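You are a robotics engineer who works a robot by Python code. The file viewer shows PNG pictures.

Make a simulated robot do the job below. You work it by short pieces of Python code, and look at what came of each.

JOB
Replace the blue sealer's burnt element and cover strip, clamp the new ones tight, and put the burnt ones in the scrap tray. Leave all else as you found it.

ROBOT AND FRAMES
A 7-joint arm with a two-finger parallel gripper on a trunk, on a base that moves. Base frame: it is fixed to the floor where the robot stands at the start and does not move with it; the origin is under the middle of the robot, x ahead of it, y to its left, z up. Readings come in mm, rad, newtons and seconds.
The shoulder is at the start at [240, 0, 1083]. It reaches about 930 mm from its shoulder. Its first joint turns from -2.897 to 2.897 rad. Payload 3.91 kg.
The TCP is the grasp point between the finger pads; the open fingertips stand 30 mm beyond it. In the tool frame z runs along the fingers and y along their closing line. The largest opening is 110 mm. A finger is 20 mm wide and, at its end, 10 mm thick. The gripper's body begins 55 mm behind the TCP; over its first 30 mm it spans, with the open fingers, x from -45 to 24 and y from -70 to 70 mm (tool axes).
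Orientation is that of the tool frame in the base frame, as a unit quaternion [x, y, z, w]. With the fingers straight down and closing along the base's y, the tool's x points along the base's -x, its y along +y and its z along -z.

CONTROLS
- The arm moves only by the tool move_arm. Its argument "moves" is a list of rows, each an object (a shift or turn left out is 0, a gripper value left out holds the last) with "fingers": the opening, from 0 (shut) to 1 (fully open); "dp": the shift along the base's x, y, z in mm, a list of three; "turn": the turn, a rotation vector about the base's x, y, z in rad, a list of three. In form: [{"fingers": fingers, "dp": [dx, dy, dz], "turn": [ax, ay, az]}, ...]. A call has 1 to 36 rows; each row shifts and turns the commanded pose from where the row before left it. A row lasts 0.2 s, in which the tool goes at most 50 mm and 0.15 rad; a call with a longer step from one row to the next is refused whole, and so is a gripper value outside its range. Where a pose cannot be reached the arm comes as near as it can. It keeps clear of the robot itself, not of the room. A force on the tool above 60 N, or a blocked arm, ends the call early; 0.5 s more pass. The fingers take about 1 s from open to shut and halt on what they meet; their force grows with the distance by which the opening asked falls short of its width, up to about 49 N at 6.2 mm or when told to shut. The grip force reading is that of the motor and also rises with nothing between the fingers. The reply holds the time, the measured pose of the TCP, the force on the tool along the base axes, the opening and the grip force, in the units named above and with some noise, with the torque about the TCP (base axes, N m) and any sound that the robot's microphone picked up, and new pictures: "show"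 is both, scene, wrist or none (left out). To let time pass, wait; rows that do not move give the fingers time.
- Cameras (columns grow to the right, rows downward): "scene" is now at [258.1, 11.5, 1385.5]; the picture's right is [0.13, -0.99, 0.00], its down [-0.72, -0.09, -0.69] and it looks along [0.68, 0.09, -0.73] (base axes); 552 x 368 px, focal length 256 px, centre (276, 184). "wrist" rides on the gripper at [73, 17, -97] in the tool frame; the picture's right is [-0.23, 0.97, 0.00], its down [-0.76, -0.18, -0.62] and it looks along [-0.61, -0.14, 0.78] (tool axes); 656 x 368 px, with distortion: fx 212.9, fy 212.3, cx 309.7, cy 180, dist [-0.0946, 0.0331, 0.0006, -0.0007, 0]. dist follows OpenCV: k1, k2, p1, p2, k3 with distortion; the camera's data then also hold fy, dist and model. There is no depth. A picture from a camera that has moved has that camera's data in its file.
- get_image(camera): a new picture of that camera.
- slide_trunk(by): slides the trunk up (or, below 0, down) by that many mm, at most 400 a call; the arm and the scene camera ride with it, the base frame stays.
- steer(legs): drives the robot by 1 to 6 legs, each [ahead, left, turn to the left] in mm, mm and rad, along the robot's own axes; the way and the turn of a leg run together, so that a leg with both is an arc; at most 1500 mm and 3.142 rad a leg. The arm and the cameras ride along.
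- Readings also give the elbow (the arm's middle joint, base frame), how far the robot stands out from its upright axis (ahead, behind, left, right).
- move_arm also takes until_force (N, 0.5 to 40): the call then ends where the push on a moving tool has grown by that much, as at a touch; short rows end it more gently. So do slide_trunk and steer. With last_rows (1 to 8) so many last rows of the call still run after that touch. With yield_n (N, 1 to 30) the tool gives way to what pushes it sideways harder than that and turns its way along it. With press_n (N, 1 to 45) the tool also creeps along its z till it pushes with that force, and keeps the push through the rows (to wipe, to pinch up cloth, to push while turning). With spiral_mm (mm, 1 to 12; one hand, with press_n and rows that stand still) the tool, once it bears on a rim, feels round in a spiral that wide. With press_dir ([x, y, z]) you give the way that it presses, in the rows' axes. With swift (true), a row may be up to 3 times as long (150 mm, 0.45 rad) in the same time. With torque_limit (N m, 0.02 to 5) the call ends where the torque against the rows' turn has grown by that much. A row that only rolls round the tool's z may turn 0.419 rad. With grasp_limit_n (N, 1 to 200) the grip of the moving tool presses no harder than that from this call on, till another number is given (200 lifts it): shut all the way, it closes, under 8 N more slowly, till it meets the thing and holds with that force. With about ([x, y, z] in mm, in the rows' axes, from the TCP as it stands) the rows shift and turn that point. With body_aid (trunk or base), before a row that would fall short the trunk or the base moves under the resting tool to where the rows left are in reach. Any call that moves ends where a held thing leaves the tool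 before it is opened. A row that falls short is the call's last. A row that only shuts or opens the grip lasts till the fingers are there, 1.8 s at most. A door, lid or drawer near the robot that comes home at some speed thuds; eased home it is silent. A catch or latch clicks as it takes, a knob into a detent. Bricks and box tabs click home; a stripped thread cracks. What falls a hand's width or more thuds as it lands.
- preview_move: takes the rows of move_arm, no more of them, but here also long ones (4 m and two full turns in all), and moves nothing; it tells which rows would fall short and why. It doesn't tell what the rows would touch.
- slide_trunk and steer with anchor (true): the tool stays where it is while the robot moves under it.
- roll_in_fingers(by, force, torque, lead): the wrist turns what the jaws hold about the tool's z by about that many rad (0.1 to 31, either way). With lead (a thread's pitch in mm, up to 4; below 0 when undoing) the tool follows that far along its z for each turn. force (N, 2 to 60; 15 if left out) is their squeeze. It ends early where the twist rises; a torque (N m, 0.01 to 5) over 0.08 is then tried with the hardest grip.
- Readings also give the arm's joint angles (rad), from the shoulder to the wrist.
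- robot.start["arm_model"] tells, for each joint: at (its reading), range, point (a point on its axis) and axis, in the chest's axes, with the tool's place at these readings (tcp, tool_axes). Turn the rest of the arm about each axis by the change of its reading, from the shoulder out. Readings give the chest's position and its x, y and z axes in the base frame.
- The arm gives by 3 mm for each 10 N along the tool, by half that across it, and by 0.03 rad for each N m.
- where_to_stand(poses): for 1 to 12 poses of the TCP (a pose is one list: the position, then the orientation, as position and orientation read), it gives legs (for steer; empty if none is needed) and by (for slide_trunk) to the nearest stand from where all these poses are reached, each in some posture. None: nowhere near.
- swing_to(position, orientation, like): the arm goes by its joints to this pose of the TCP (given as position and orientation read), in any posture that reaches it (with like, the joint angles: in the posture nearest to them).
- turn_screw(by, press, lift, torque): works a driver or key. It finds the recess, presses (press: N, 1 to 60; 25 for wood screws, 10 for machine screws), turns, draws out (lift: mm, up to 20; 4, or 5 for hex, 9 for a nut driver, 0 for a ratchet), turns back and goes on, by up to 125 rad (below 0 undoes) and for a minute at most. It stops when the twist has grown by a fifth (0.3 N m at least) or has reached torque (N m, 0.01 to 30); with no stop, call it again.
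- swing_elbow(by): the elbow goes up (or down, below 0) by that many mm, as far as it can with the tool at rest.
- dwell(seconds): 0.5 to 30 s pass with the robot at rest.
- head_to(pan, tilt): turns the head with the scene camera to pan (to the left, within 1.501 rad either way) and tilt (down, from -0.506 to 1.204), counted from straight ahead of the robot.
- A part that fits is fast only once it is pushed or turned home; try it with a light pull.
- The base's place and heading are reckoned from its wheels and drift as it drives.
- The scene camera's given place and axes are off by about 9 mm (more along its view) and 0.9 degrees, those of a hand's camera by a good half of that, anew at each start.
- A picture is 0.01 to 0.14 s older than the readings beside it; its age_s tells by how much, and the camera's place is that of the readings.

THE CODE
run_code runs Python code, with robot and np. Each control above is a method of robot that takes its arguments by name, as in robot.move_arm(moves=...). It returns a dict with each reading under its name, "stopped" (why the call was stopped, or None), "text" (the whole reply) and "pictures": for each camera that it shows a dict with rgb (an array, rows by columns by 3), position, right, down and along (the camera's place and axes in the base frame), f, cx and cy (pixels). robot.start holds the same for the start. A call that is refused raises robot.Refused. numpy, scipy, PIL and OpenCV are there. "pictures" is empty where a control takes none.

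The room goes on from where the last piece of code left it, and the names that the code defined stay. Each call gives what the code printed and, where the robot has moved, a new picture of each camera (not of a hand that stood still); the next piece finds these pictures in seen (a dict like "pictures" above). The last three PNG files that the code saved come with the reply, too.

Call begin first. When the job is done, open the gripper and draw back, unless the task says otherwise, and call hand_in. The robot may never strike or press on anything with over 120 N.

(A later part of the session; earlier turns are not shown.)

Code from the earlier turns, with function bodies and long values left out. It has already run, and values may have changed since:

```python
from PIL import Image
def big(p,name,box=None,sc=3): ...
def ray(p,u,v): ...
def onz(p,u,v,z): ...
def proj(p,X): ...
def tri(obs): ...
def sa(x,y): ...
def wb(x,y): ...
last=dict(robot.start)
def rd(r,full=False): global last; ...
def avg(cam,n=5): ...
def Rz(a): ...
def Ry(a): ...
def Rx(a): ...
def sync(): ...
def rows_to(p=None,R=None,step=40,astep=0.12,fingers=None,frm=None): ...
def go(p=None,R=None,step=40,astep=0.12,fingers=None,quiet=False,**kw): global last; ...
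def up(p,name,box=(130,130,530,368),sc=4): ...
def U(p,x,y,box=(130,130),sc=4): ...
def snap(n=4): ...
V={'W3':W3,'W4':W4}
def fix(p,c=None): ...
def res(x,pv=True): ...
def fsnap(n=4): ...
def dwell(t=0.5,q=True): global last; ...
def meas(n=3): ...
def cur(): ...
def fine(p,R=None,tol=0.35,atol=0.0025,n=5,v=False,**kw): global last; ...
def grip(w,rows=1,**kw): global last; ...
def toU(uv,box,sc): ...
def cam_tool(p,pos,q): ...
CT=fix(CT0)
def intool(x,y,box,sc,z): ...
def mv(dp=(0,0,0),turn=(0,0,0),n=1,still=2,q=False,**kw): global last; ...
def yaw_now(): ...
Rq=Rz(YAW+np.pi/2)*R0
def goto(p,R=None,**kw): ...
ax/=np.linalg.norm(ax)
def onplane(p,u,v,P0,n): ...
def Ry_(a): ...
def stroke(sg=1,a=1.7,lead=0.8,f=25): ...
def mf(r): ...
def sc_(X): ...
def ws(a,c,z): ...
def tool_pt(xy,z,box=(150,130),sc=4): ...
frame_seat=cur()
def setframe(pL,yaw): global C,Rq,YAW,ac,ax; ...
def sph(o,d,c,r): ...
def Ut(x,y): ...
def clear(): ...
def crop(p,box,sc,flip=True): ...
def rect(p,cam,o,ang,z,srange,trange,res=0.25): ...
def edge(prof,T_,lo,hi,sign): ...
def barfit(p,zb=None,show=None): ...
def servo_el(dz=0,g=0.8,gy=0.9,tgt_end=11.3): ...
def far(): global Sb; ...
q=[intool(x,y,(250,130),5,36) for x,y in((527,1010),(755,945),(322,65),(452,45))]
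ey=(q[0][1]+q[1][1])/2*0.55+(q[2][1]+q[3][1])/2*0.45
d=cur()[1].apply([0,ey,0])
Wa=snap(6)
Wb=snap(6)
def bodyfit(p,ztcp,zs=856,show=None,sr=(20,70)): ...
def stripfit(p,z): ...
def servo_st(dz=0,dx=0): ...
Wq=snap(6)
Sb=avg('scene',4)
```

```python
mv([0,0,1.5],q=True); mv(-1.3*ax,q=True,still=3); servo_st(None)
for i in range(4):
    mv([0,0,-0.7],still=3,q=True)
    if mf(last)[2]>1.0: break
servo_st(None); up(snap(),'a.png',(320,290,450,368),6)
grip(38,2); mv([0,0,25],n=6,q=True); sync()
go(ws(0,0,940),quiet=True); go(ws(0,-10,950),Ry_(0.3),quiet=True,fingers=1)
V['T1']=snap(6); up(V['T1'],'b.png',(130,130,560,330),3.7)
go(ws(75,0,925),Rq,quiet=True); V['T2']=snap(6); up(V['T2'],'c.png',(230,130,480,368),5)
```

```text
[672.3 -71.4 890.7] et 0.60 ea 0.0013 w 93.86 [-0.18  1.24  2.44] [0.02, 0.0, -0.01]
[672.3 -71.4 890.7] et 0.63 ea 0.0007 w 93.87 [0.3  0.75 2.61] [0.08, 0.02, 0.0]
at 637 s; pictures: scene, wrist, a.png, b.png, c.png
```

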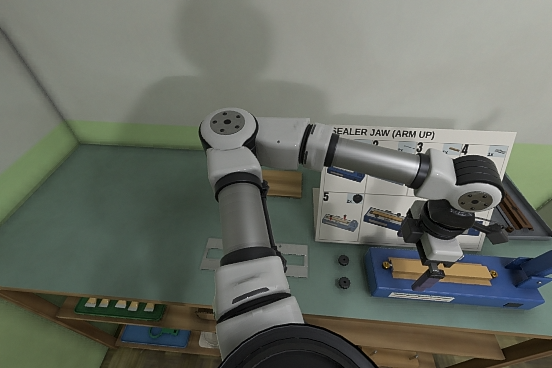

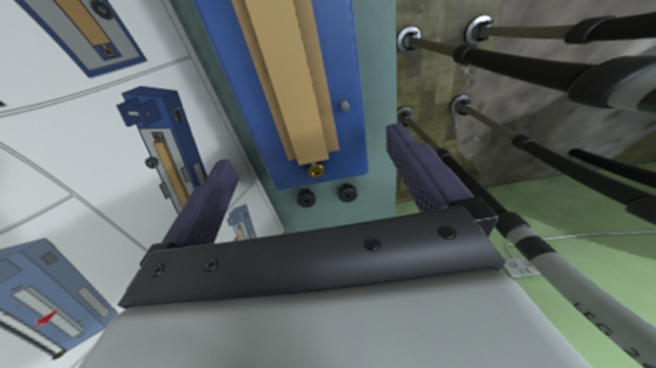

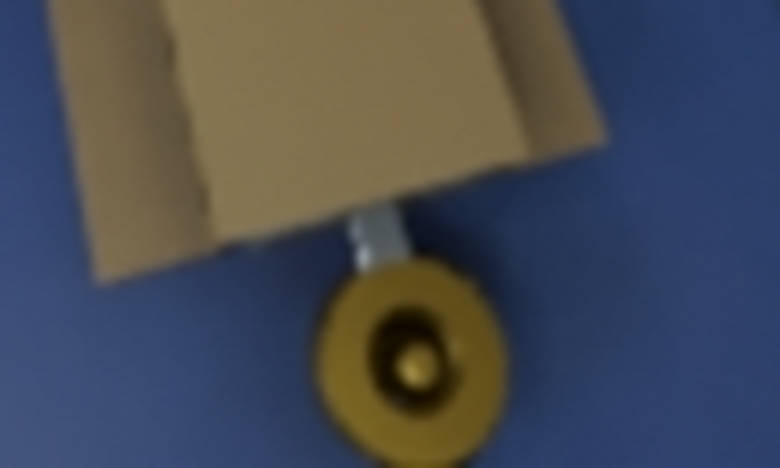

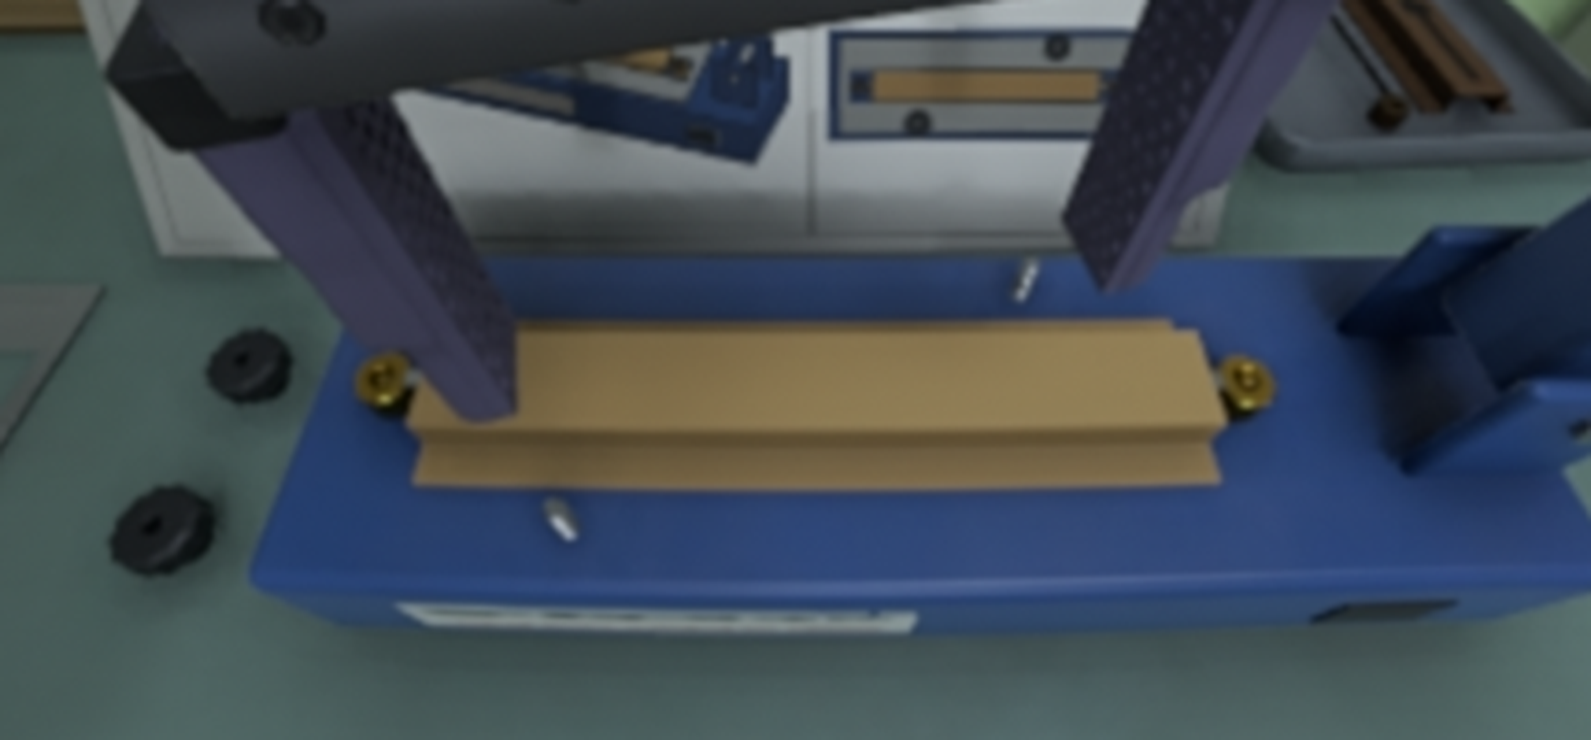

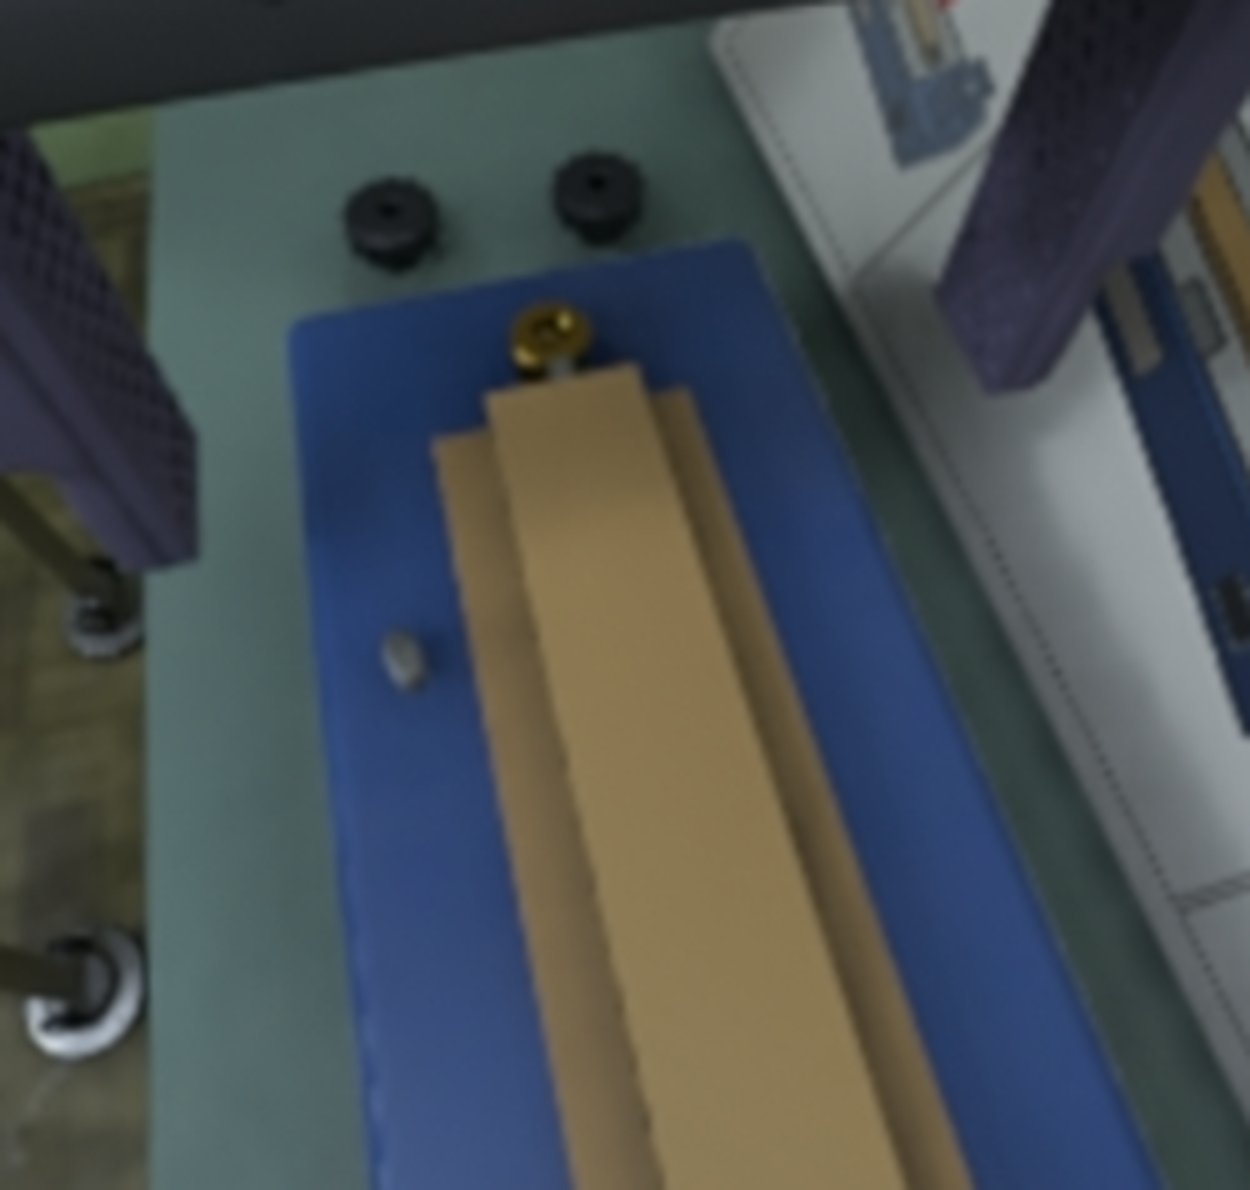

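```python
go([680,300,980],Rq,quiet=True)
bx,by,bh=last['robot x, y, heading']; print(bx,by,bh)
r=rd(robot.steer(legs=[[-132,0,0],[0,-228,0]])); print(last['robot x, y, heading'],last['elbow'])
sync(); go([620,200,960],Rq,quiet=True)
go([670,369,900],Rq,quiet=True); go([670,369,866],step=8,quiet=True); rd(last)
Wq=snap(6); up(Wq,'a.png',(220,130,500,368),5); up(V['Fp'],'b.png',(220,130,500,368),5)
```

```text
124.9 255.7 0.019
t 642.8 pos [552.5, 72.8, 980.3] q [0.726, -0.687, 0.001, 0.0] F [-0.6, 0.8, -0.3] T [0.0, -0.01, 0.0] w 110.0 gf 0.1 stop None
[-2.5, 30.1, 0.022] [355.4, 368.5, 1127.6]
t 646.7 pos [670.5, 367.7, 865.3] q [0.727, -0.687, 0.0, 0.001] F [0.7, 0.3, 0.5] T [-0.01, 0.01, 0.02] w 110.0 gf 0.0 stop None
   > joints allow a turn about the tool's z of: [1.571, -4.363]
at 647 s; pictures: scene, wrist, a.png, b.png
```

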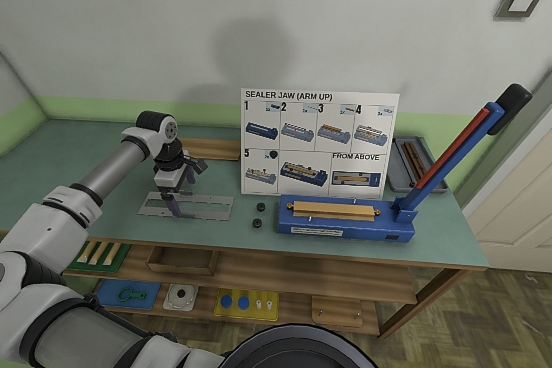

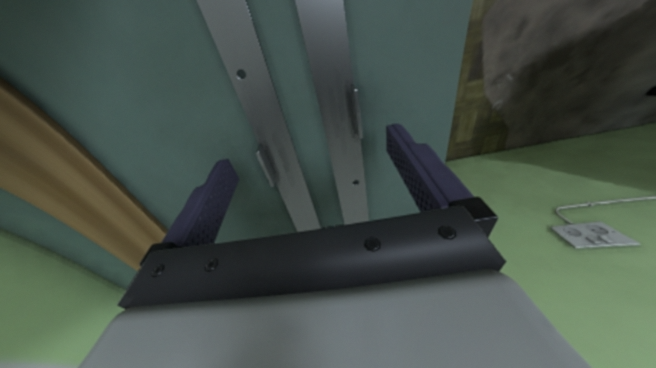

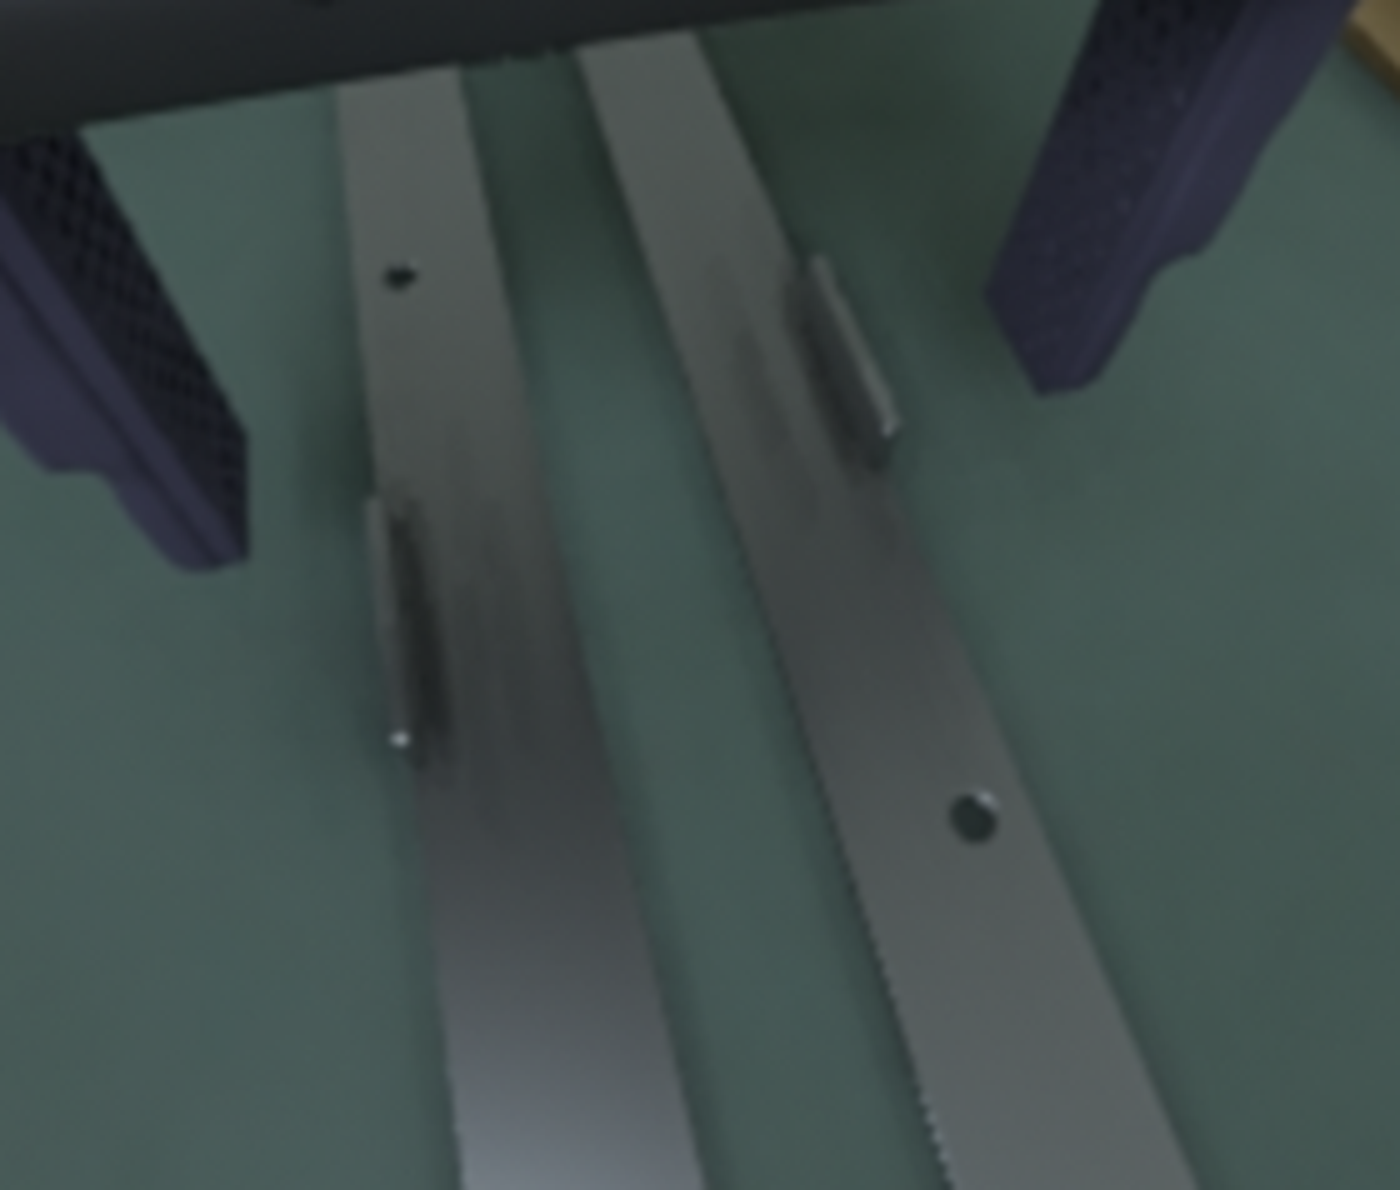

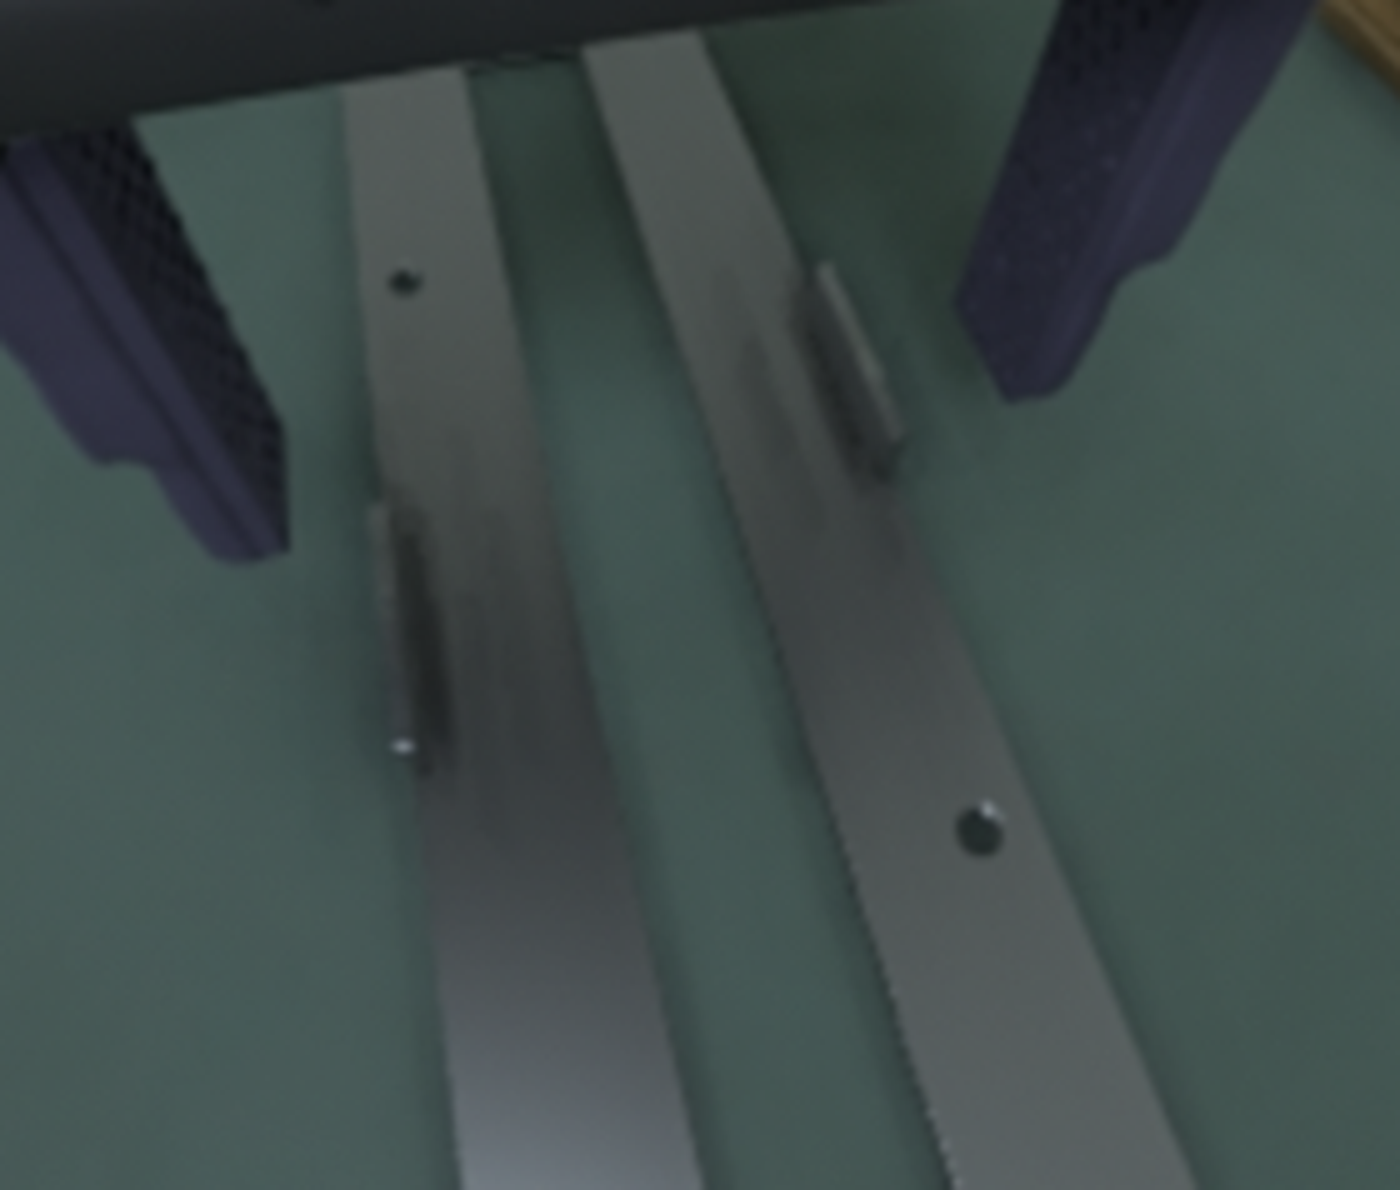

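```python
d1=intool(974,817,(220,130),5,61)-intool(979,830,(220,130),5,61); d2=intool(400,276,(220,130),5,61)-intool(405,282,(220,130),5,61); print(d1,d2)
d=cur()[1].apply((d1+d2)/2); grip(98,0)
mv([d[0],d[1],-20],n=3,q=True); mv([0,0,-9],n=3,still=0,until_force=4)
rd(grip(0,3,grasp_limit_n=12)); rd(grip(0,3,grasp_limit_n=40))
mv([0,0,30],n=6)
Wh=snap(6); up(Wh,'a.png',(220,130,500,368),5)
```

```text
[-1.75 -0.02  0.  ] [-1.72  0.79  0.  ]
t 649.7 pos [670.5, 369.6, 837.6] q [0.727, -0.687, 0.0, 0.001] F [0.0, 0.6, -0.6] T [-0.02, -0.05, 0.02] w 97.8 gf 0.1 stop None
   > joints allow a turn about the tool's z of: [1.571, -4.538]
t 651.9 pos [670.4, 369.7, 837.7] q [0.727, -0.687, 0.0, 0.001] F [0.6, 0.9, 0.9] T [0.03, 0.03, -0.02] w 85.8 gf 13.3 stop None
   > mean force: [-0.04, -0.01, 0.01]
   > joints allow a turn about the tool's z of: [1.571, -4.538]
t 652.8 pos [670.4, 369.7, 837.7] q [0.727, -0.687, 0.0, 0.001] F [-0.4, -0.5, -0.1] T [-0.03, -0.12, -0.06] w 85.5 gf 37.2 stop None
   > mean force: [0.01, 0.1, 0.38]
   > joints allow a turn about the tool's z of: [1.571, -4.538]
t 654.5 pos [669.9, 370.1, 868.3] q [0.727, -0.687, 0.0, 0.001] F [0.9, 1.0, -4.2] T [0.03, -0.03, -0.03] w 85.5 gf 38.2 stop None
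   > mean force: [0.13, 0.07, -3.52]
   > joints allow a turn about the tool's z of: [1.571, -4.363]
at 655 s; pictures: scene, wrist, a.png
```

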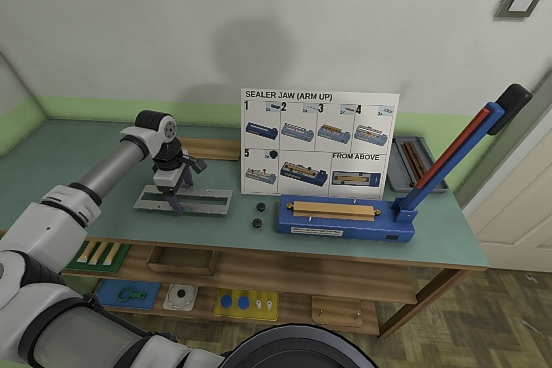

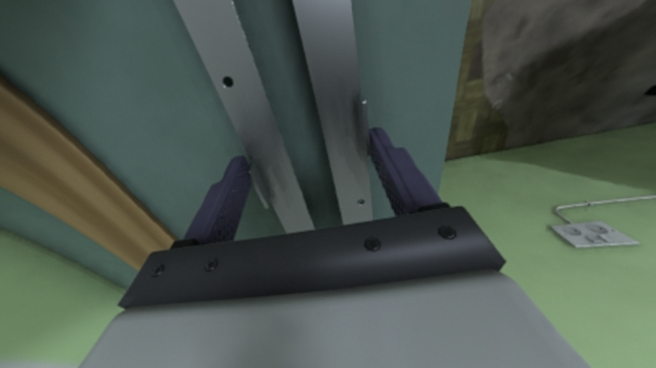

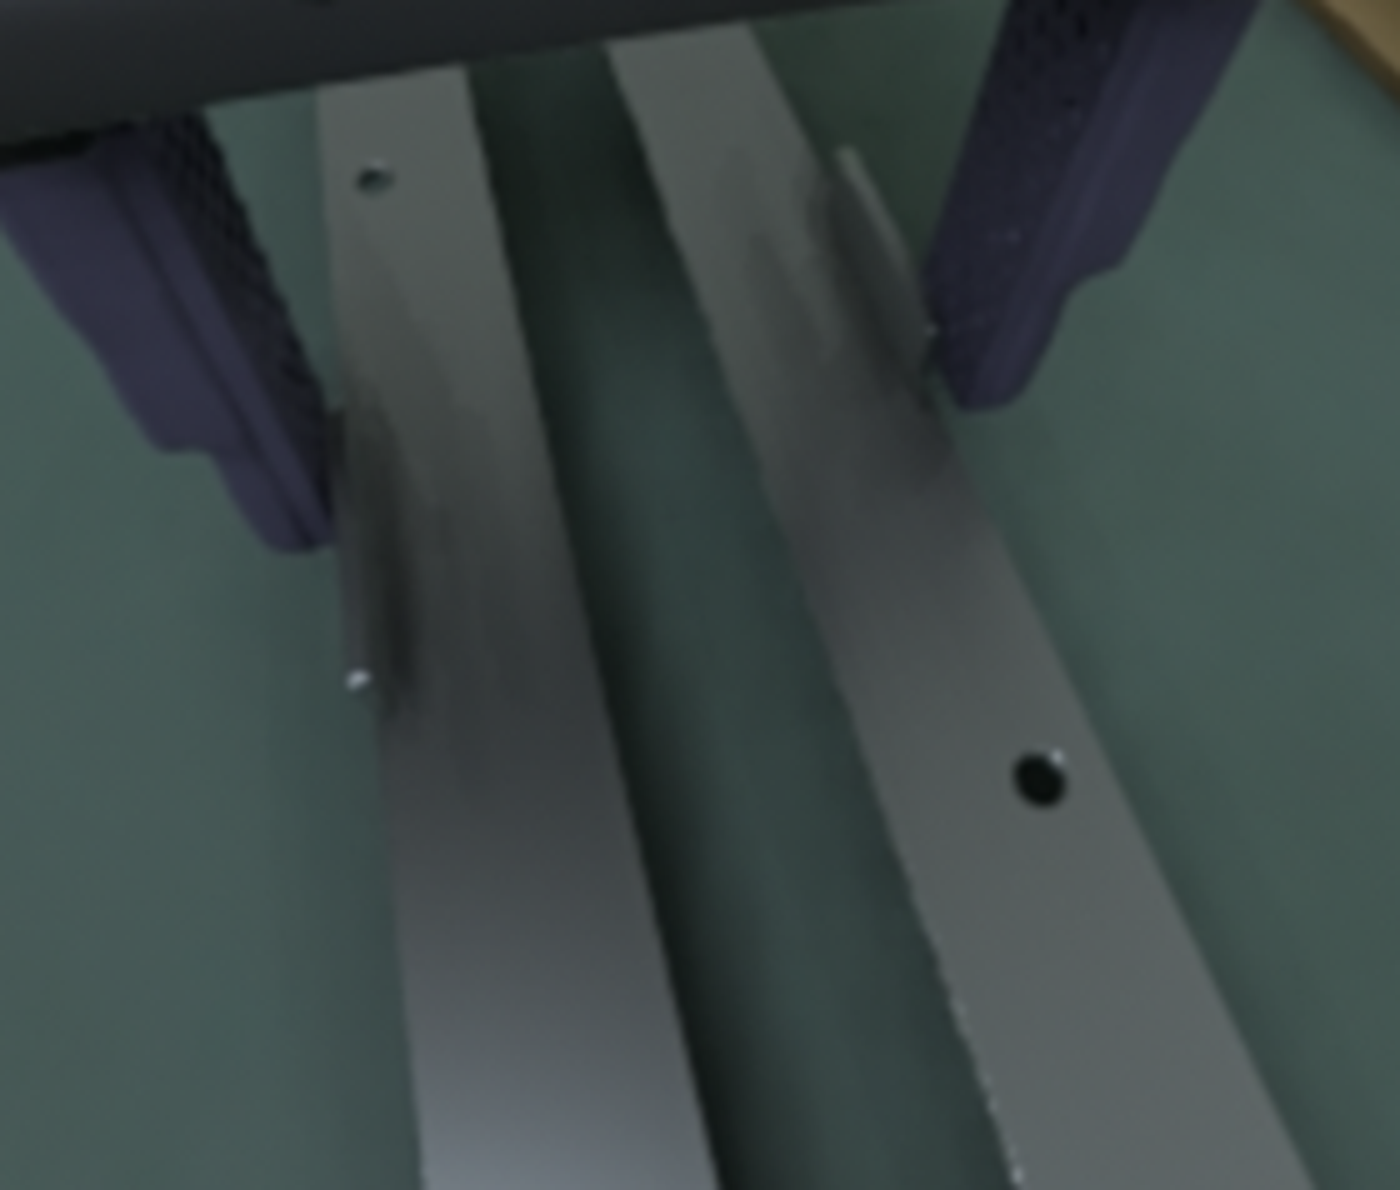

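```python
sync(); go([672,369,940],step=20,quiet=True); go(ws(30,0,940),Rq,step=25,quiet=True); go(ws(-1,0,930),step=15,quiet=True); go(ws(-1,0,912),step=4,quiet=True,until_force=3)
rd(last)
Wq=snap(6); up(Wq,'a.png',(220,130,500,368),5)
def rect_show(p,z,name,sr=(-70,90),tr=(-55,55),gain=1.6):
    im,S,T_=rect(p,CT,[0,0],0,z,sr,tr); a=np.clip(im*gain,0,255).astype(np.uint8).transpose(1,0,2)
    Image.fromarray(a).resize((a.shape[1]*2,a.shape[0]*2),Image.LANCZOS).save(name)
rect_show(Wq,32,'b.png'); rect_show(V['FrUp'],32,'c.png')
```

```text
t 661.8 pos [669.1, -40.6, 910.7] q [0.727, -0.687, 0.0, 0.001] F [0.6, -0.1, -3.5] T [0.01, 0.0, 0.03] w 85.5 gf 37.9 stop None
   > joints allow a turn about the tool's z of: [2.618, -3.491]
at 662 s; pictures: scene, wrist, a.png, b.png, c.png
```

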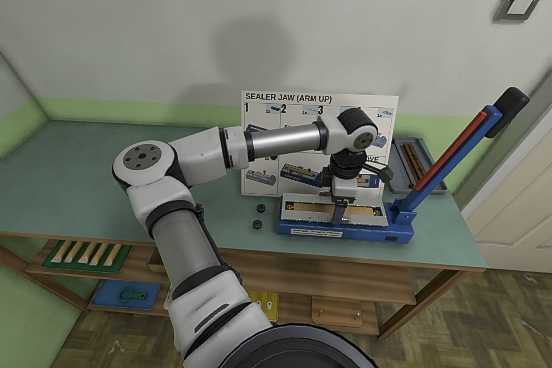

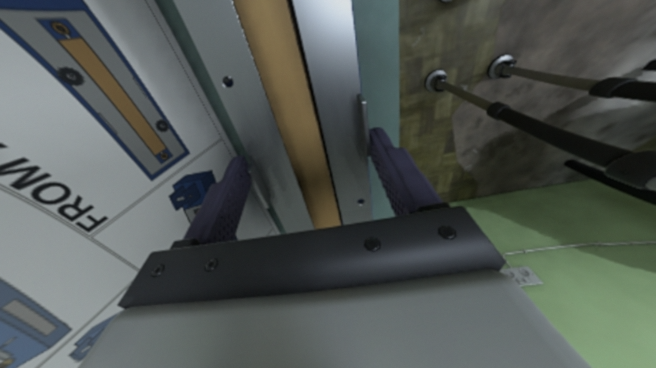

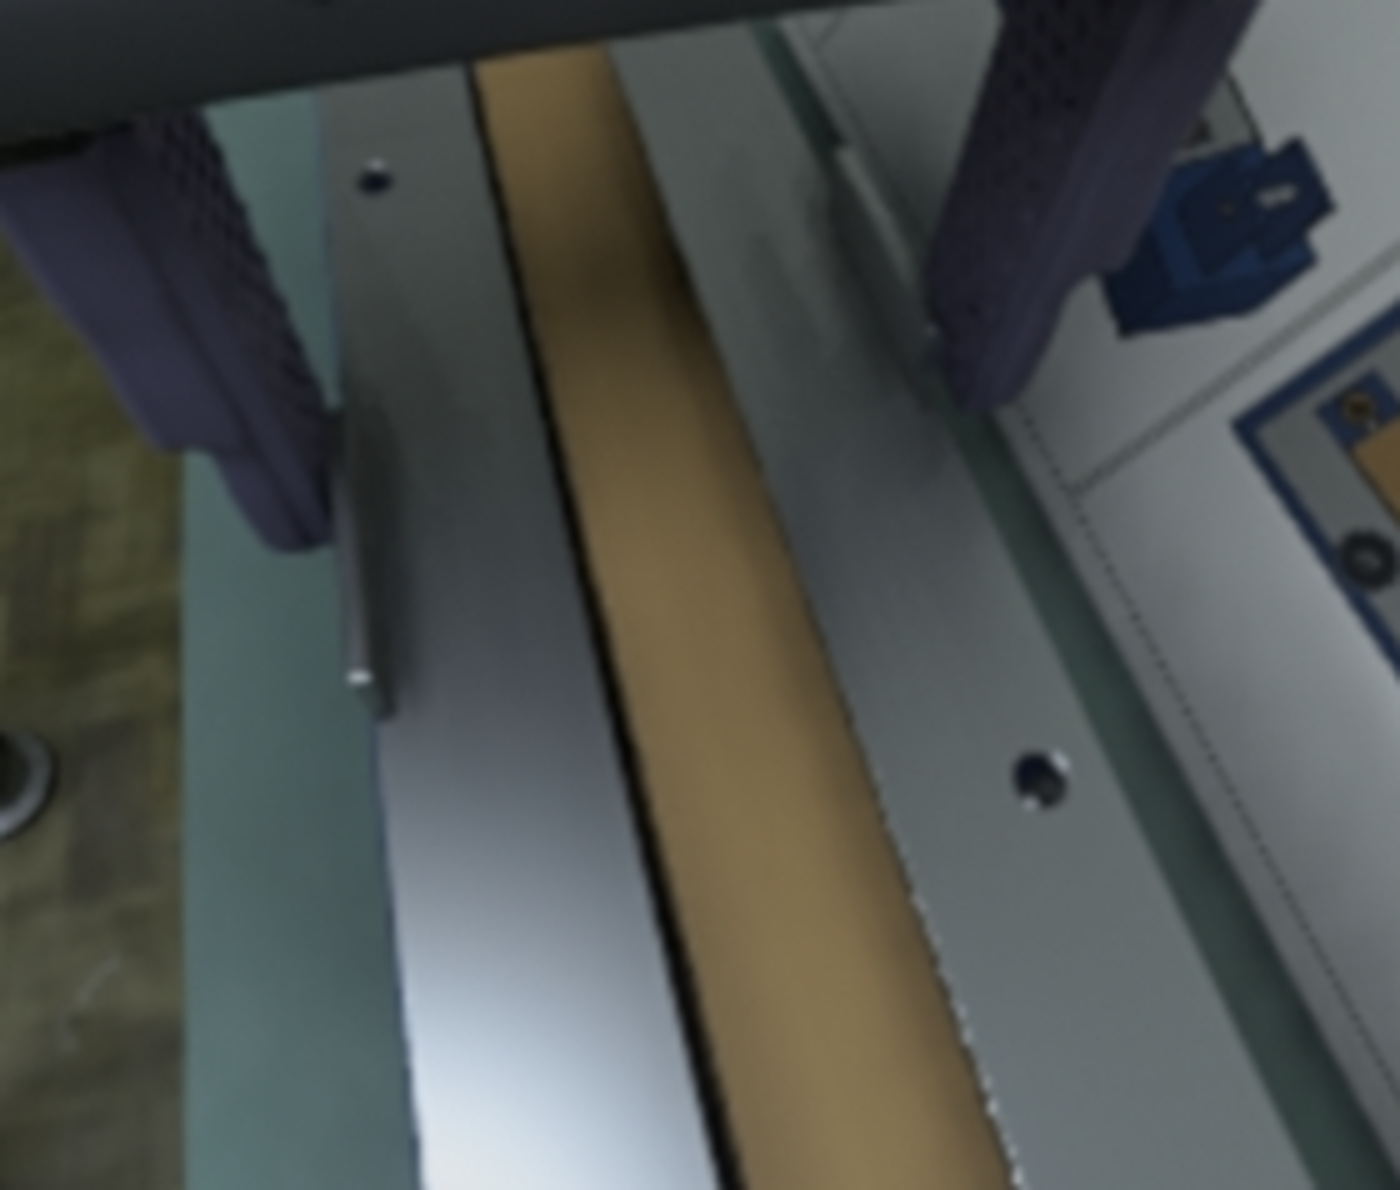

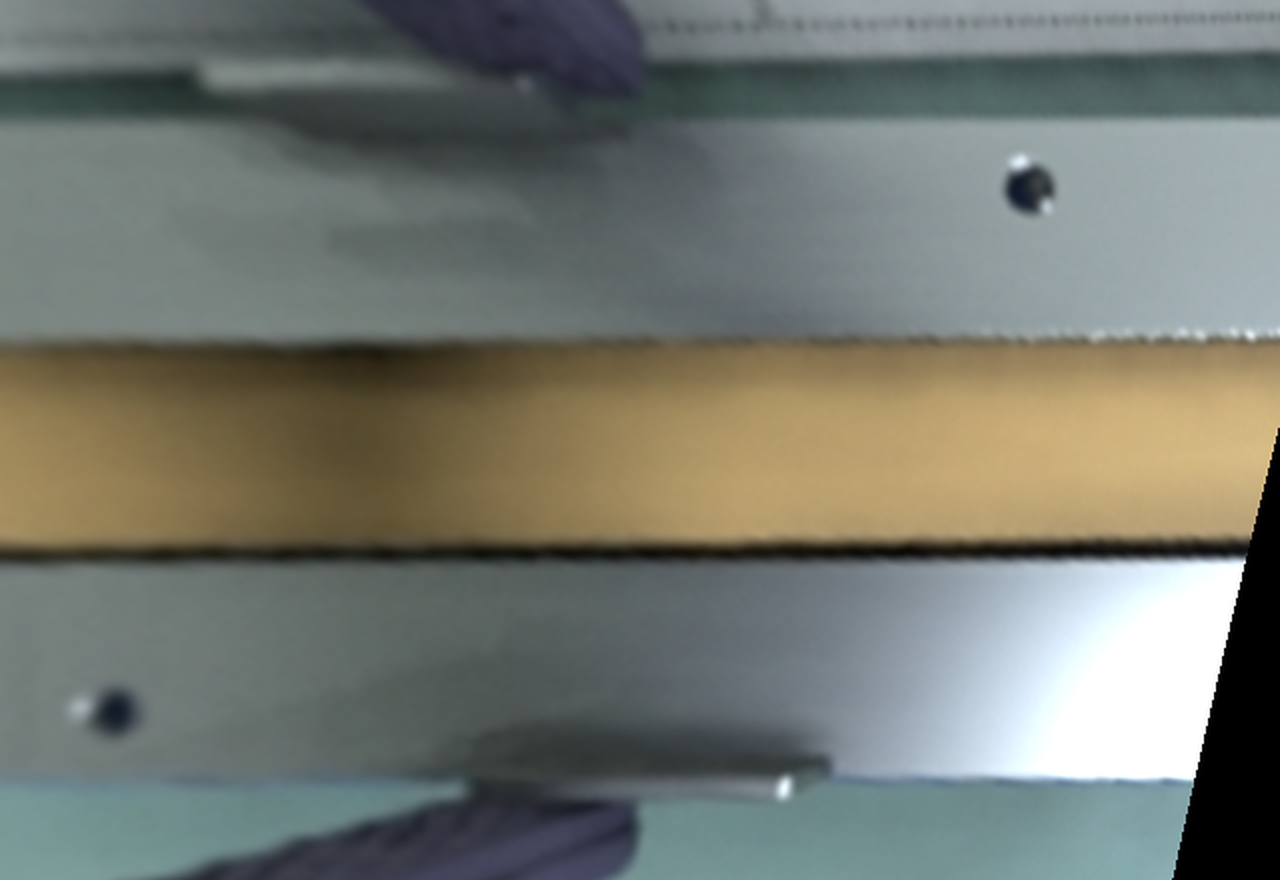

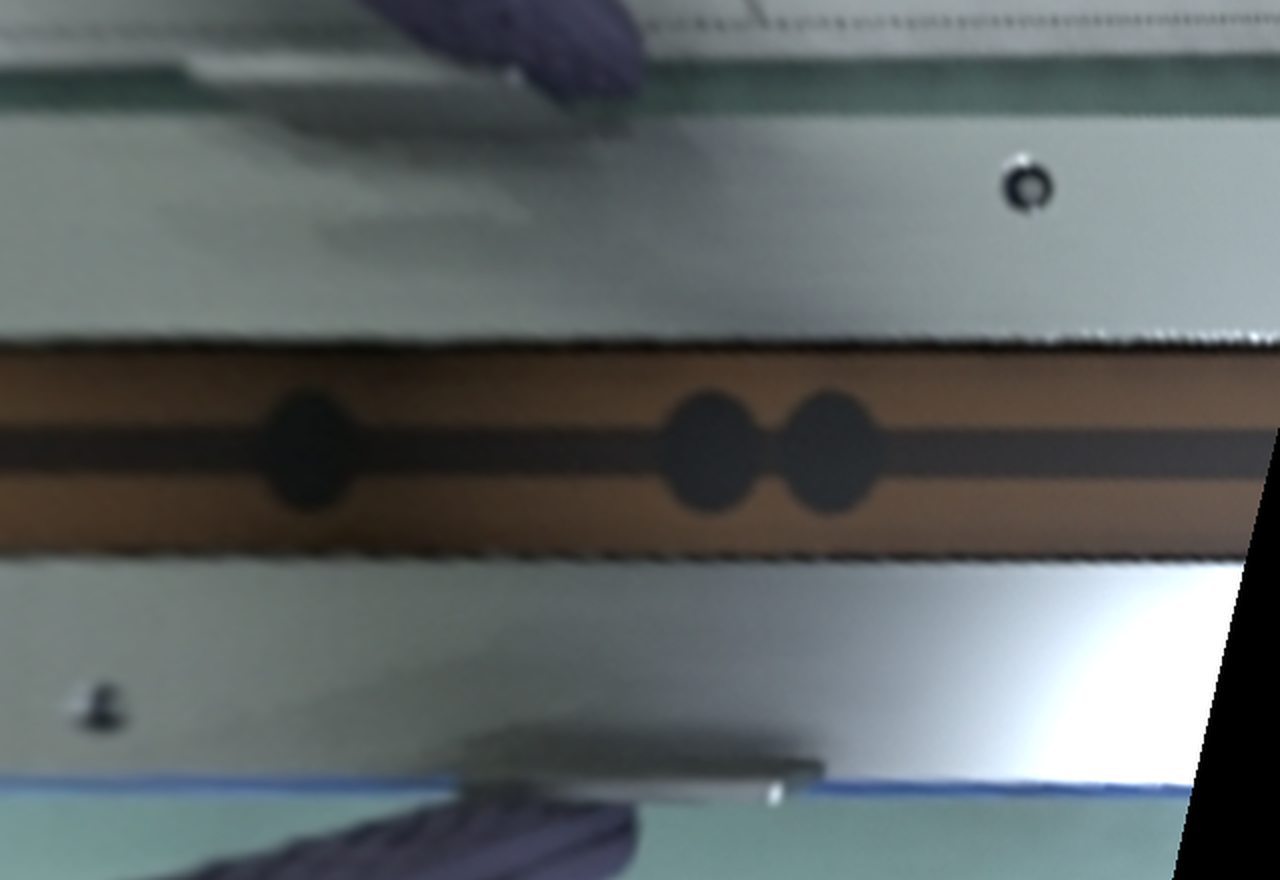

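```python
def tmv(x,y,dz=0,yaw=0,**kw):
    d=cur()[1].apply([x,y,0]); return mv([d[0],d[1],dz],turn=[0,0,yaw],n=2,still=3,q=True,**kw)
def frlook():
    Wq=snap(6); im,S,T_=rect(Wq,CT,[0,0],0,32,(-70,90),(-55,55)); a=np.clip(im*1.8,0,255).astype(np.uint8).transpose(1,0,2)
    print(last['position'],mf(last),last['ft_torque'])
    h=np.array(Image.fromarray(a[64:124,485:545]).resize((300,300),Image.LANCZOS)); h2=np.array(Image.fromarray(a[325:385,27:87]).resize((300,300),Image.LANCZOS))
    mid=np.array(Image.fromarray(a[150:300]).resize((1000,300),Image.LANCZOS))
    return np.hstack([h2,mid,h])
ims=[]
tmv(0.5,-1.8,-2); ims.append(frlook())
tmv(0,0,-1.5); ims.append(frlook())
Image.fromarray(np.vstack(ims)).save('a.png')
```

```text
[671.1, -41.7, 909.2] [-0.08 -0.2  -3.5 ] [-0.04, -0.01, 0.0]
[670.4, -41.4, 908.0] [-0.11 -0.09 -3.44] [0.01, -0.03, 0.01]
at 664 s; pictures: scene, wrist, a.png
```

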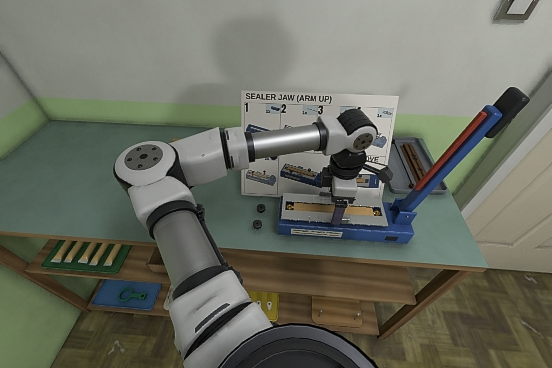

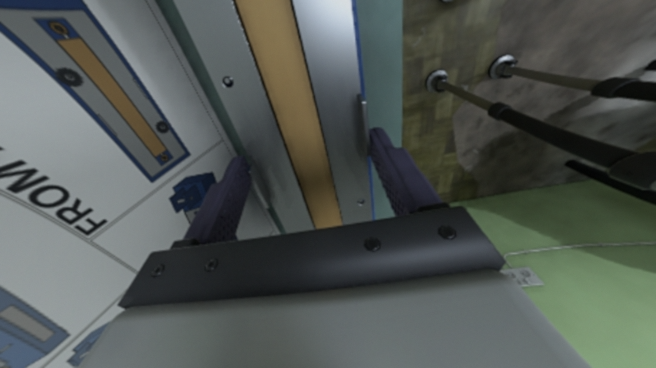

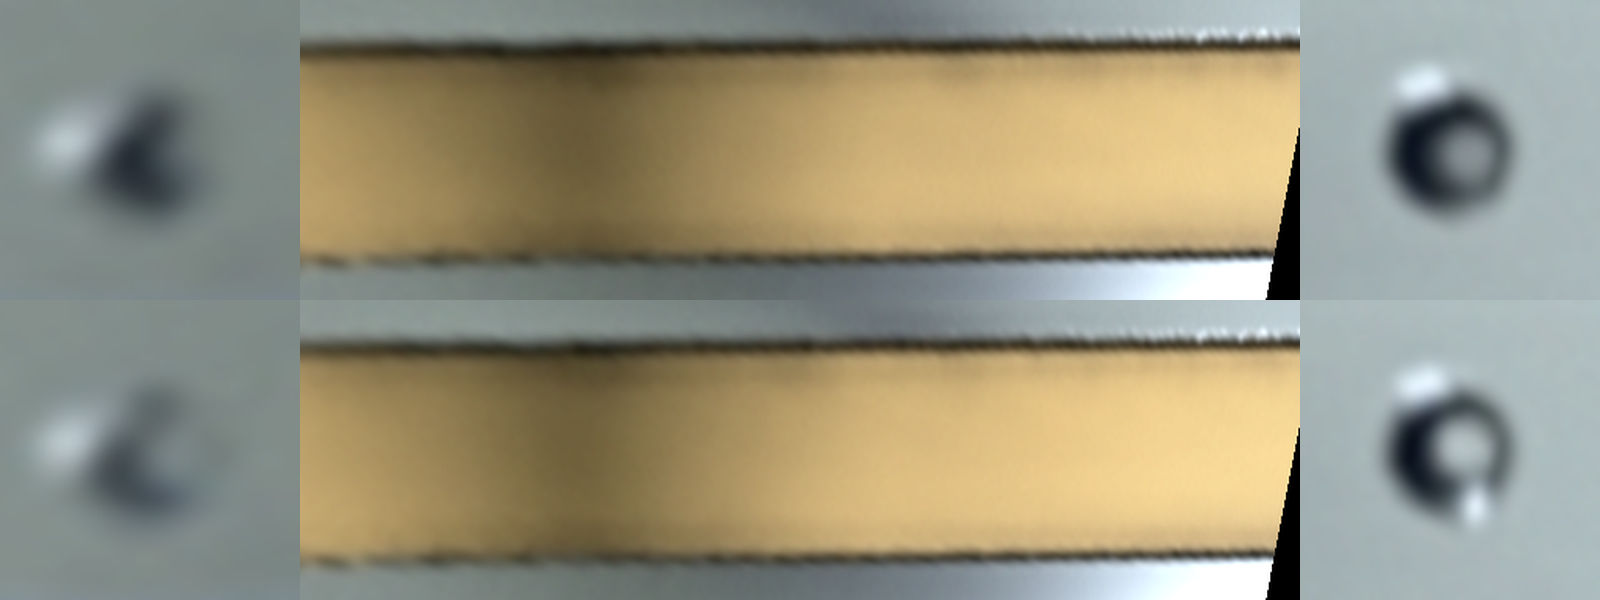

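```python
ims=[]
tmv(0.4,0,-1.5); ims.append(frlook())
for i in range(14):
    mv([0,0,-1.5],n=2,still=3,q=True); F=mf(last); print(last['position'],F,last['ft_torque'])
    if F[2]>0.5 or np.abs(F[:2]).max()>6: break
ims.append(frlook()); Image.fromarray(np.vstack(ims)).save('a.png')
print('seat was',frame_seat[0])
```

```text
[671.0, -41.0, 905.2] [ 0.45 -0.29 -3.18] [-0.01, 0.03, -0.01]
[671.3, -41.7, 904.4] [-0.33 -0.26 -3.35] [-0.01, 0.03, 0.02]
[670.0, -40.8, 902.6] [ 0.18  0.28 -3.66] [-0.02, 0.0, -0.01]
[671.6, -41.2, 902.4] [ 0.06 -0.1  -3.68] [0.0, -0.01, 0.01]
[671.9, -41.7, 899.6] [ 0.04  0.01 -3.24] [0.02, -0.03, 0.01]
[670.9, -41.6, 898.4] [-0.15  0.23 -3.46] [-0.04, 0.02, 0.0]
[671.8, -41.6, 895.4] [ 0.22  0.39 -3.39] [0.0, 0.01, 0.02]
[672.3, -41.5, 893.8] [-0.08 -0.15 -3.07] [0.02, 0.0, -0.01]
[672.3, -41.5, 893.8] [-0.34  0.04  2.46] [0.02, -0.01, 0.03]
[672.3, -41.5, 893.8] [-0.34  0.04  2.46] [0.02, -0.01, 0.03]
seat was [676.7 -63.  893.5]
at 674 s; pictures: scene, wrist, a.png
```

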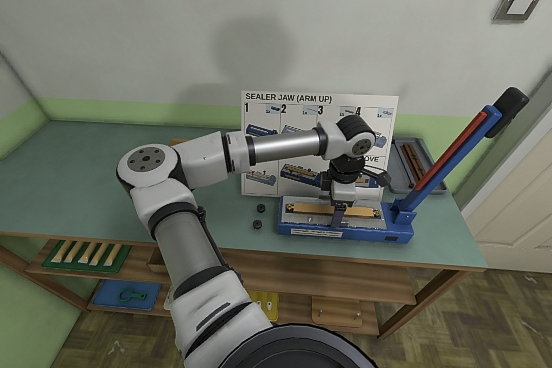

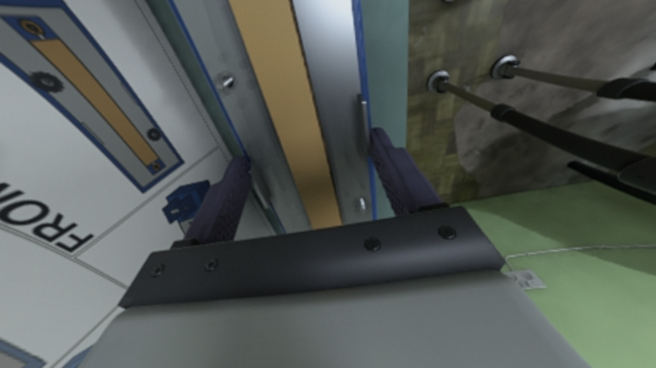

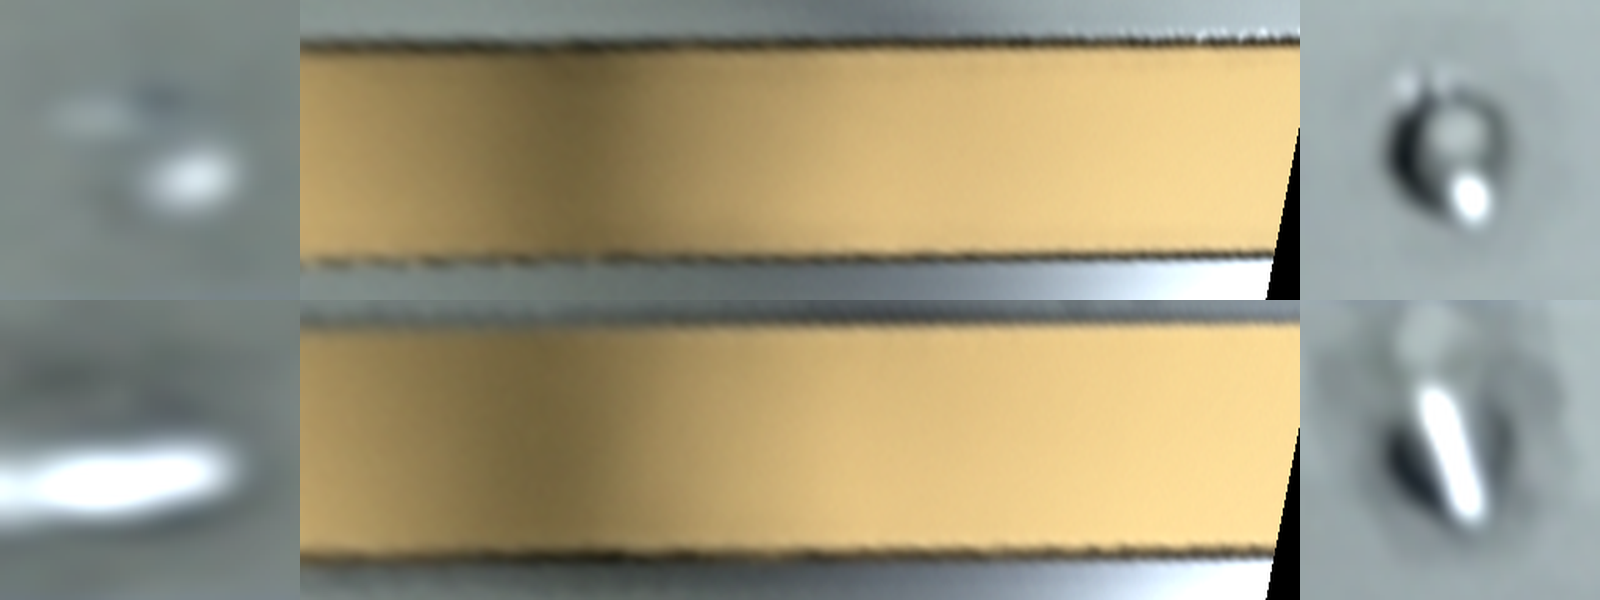

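```python
mv([0,0,0.6],q=True); grip(100,2); mv([0,0,35],n=5,q=True); sync()
setframe(np.array([672.3-0.2,-41.5+1.5,868])+111*ax,0.0575)
go(ws(0,-10,950),Ry_(0.3),quiet=True,fingers=1); V['U1']=snap(6); up(V['U1'],'a.png',(130,130,560,330),3.7)
go([630,155,930],Rq,quiet=True,fingers=36/110); go([631,156,868],step=15,quiet=True); rd(last)
Wq=fsnap(6); up(Wq,'b.png',(290,160,410,290),9)
```

```text
t 684.9 pos [631.5, 155.9, 867.2] q [0.728, -0.685, -0.001, -0.001] F [-0.1, -0.5, -0.1] T [0.02, 0.02, -0.02] w 36.1 gf 0.0 stop None
   > joints allow a turn about the tool's z of: [2.094, -3.665]
at 685 s; pictures: scene, wrist, a.png, b.png
```

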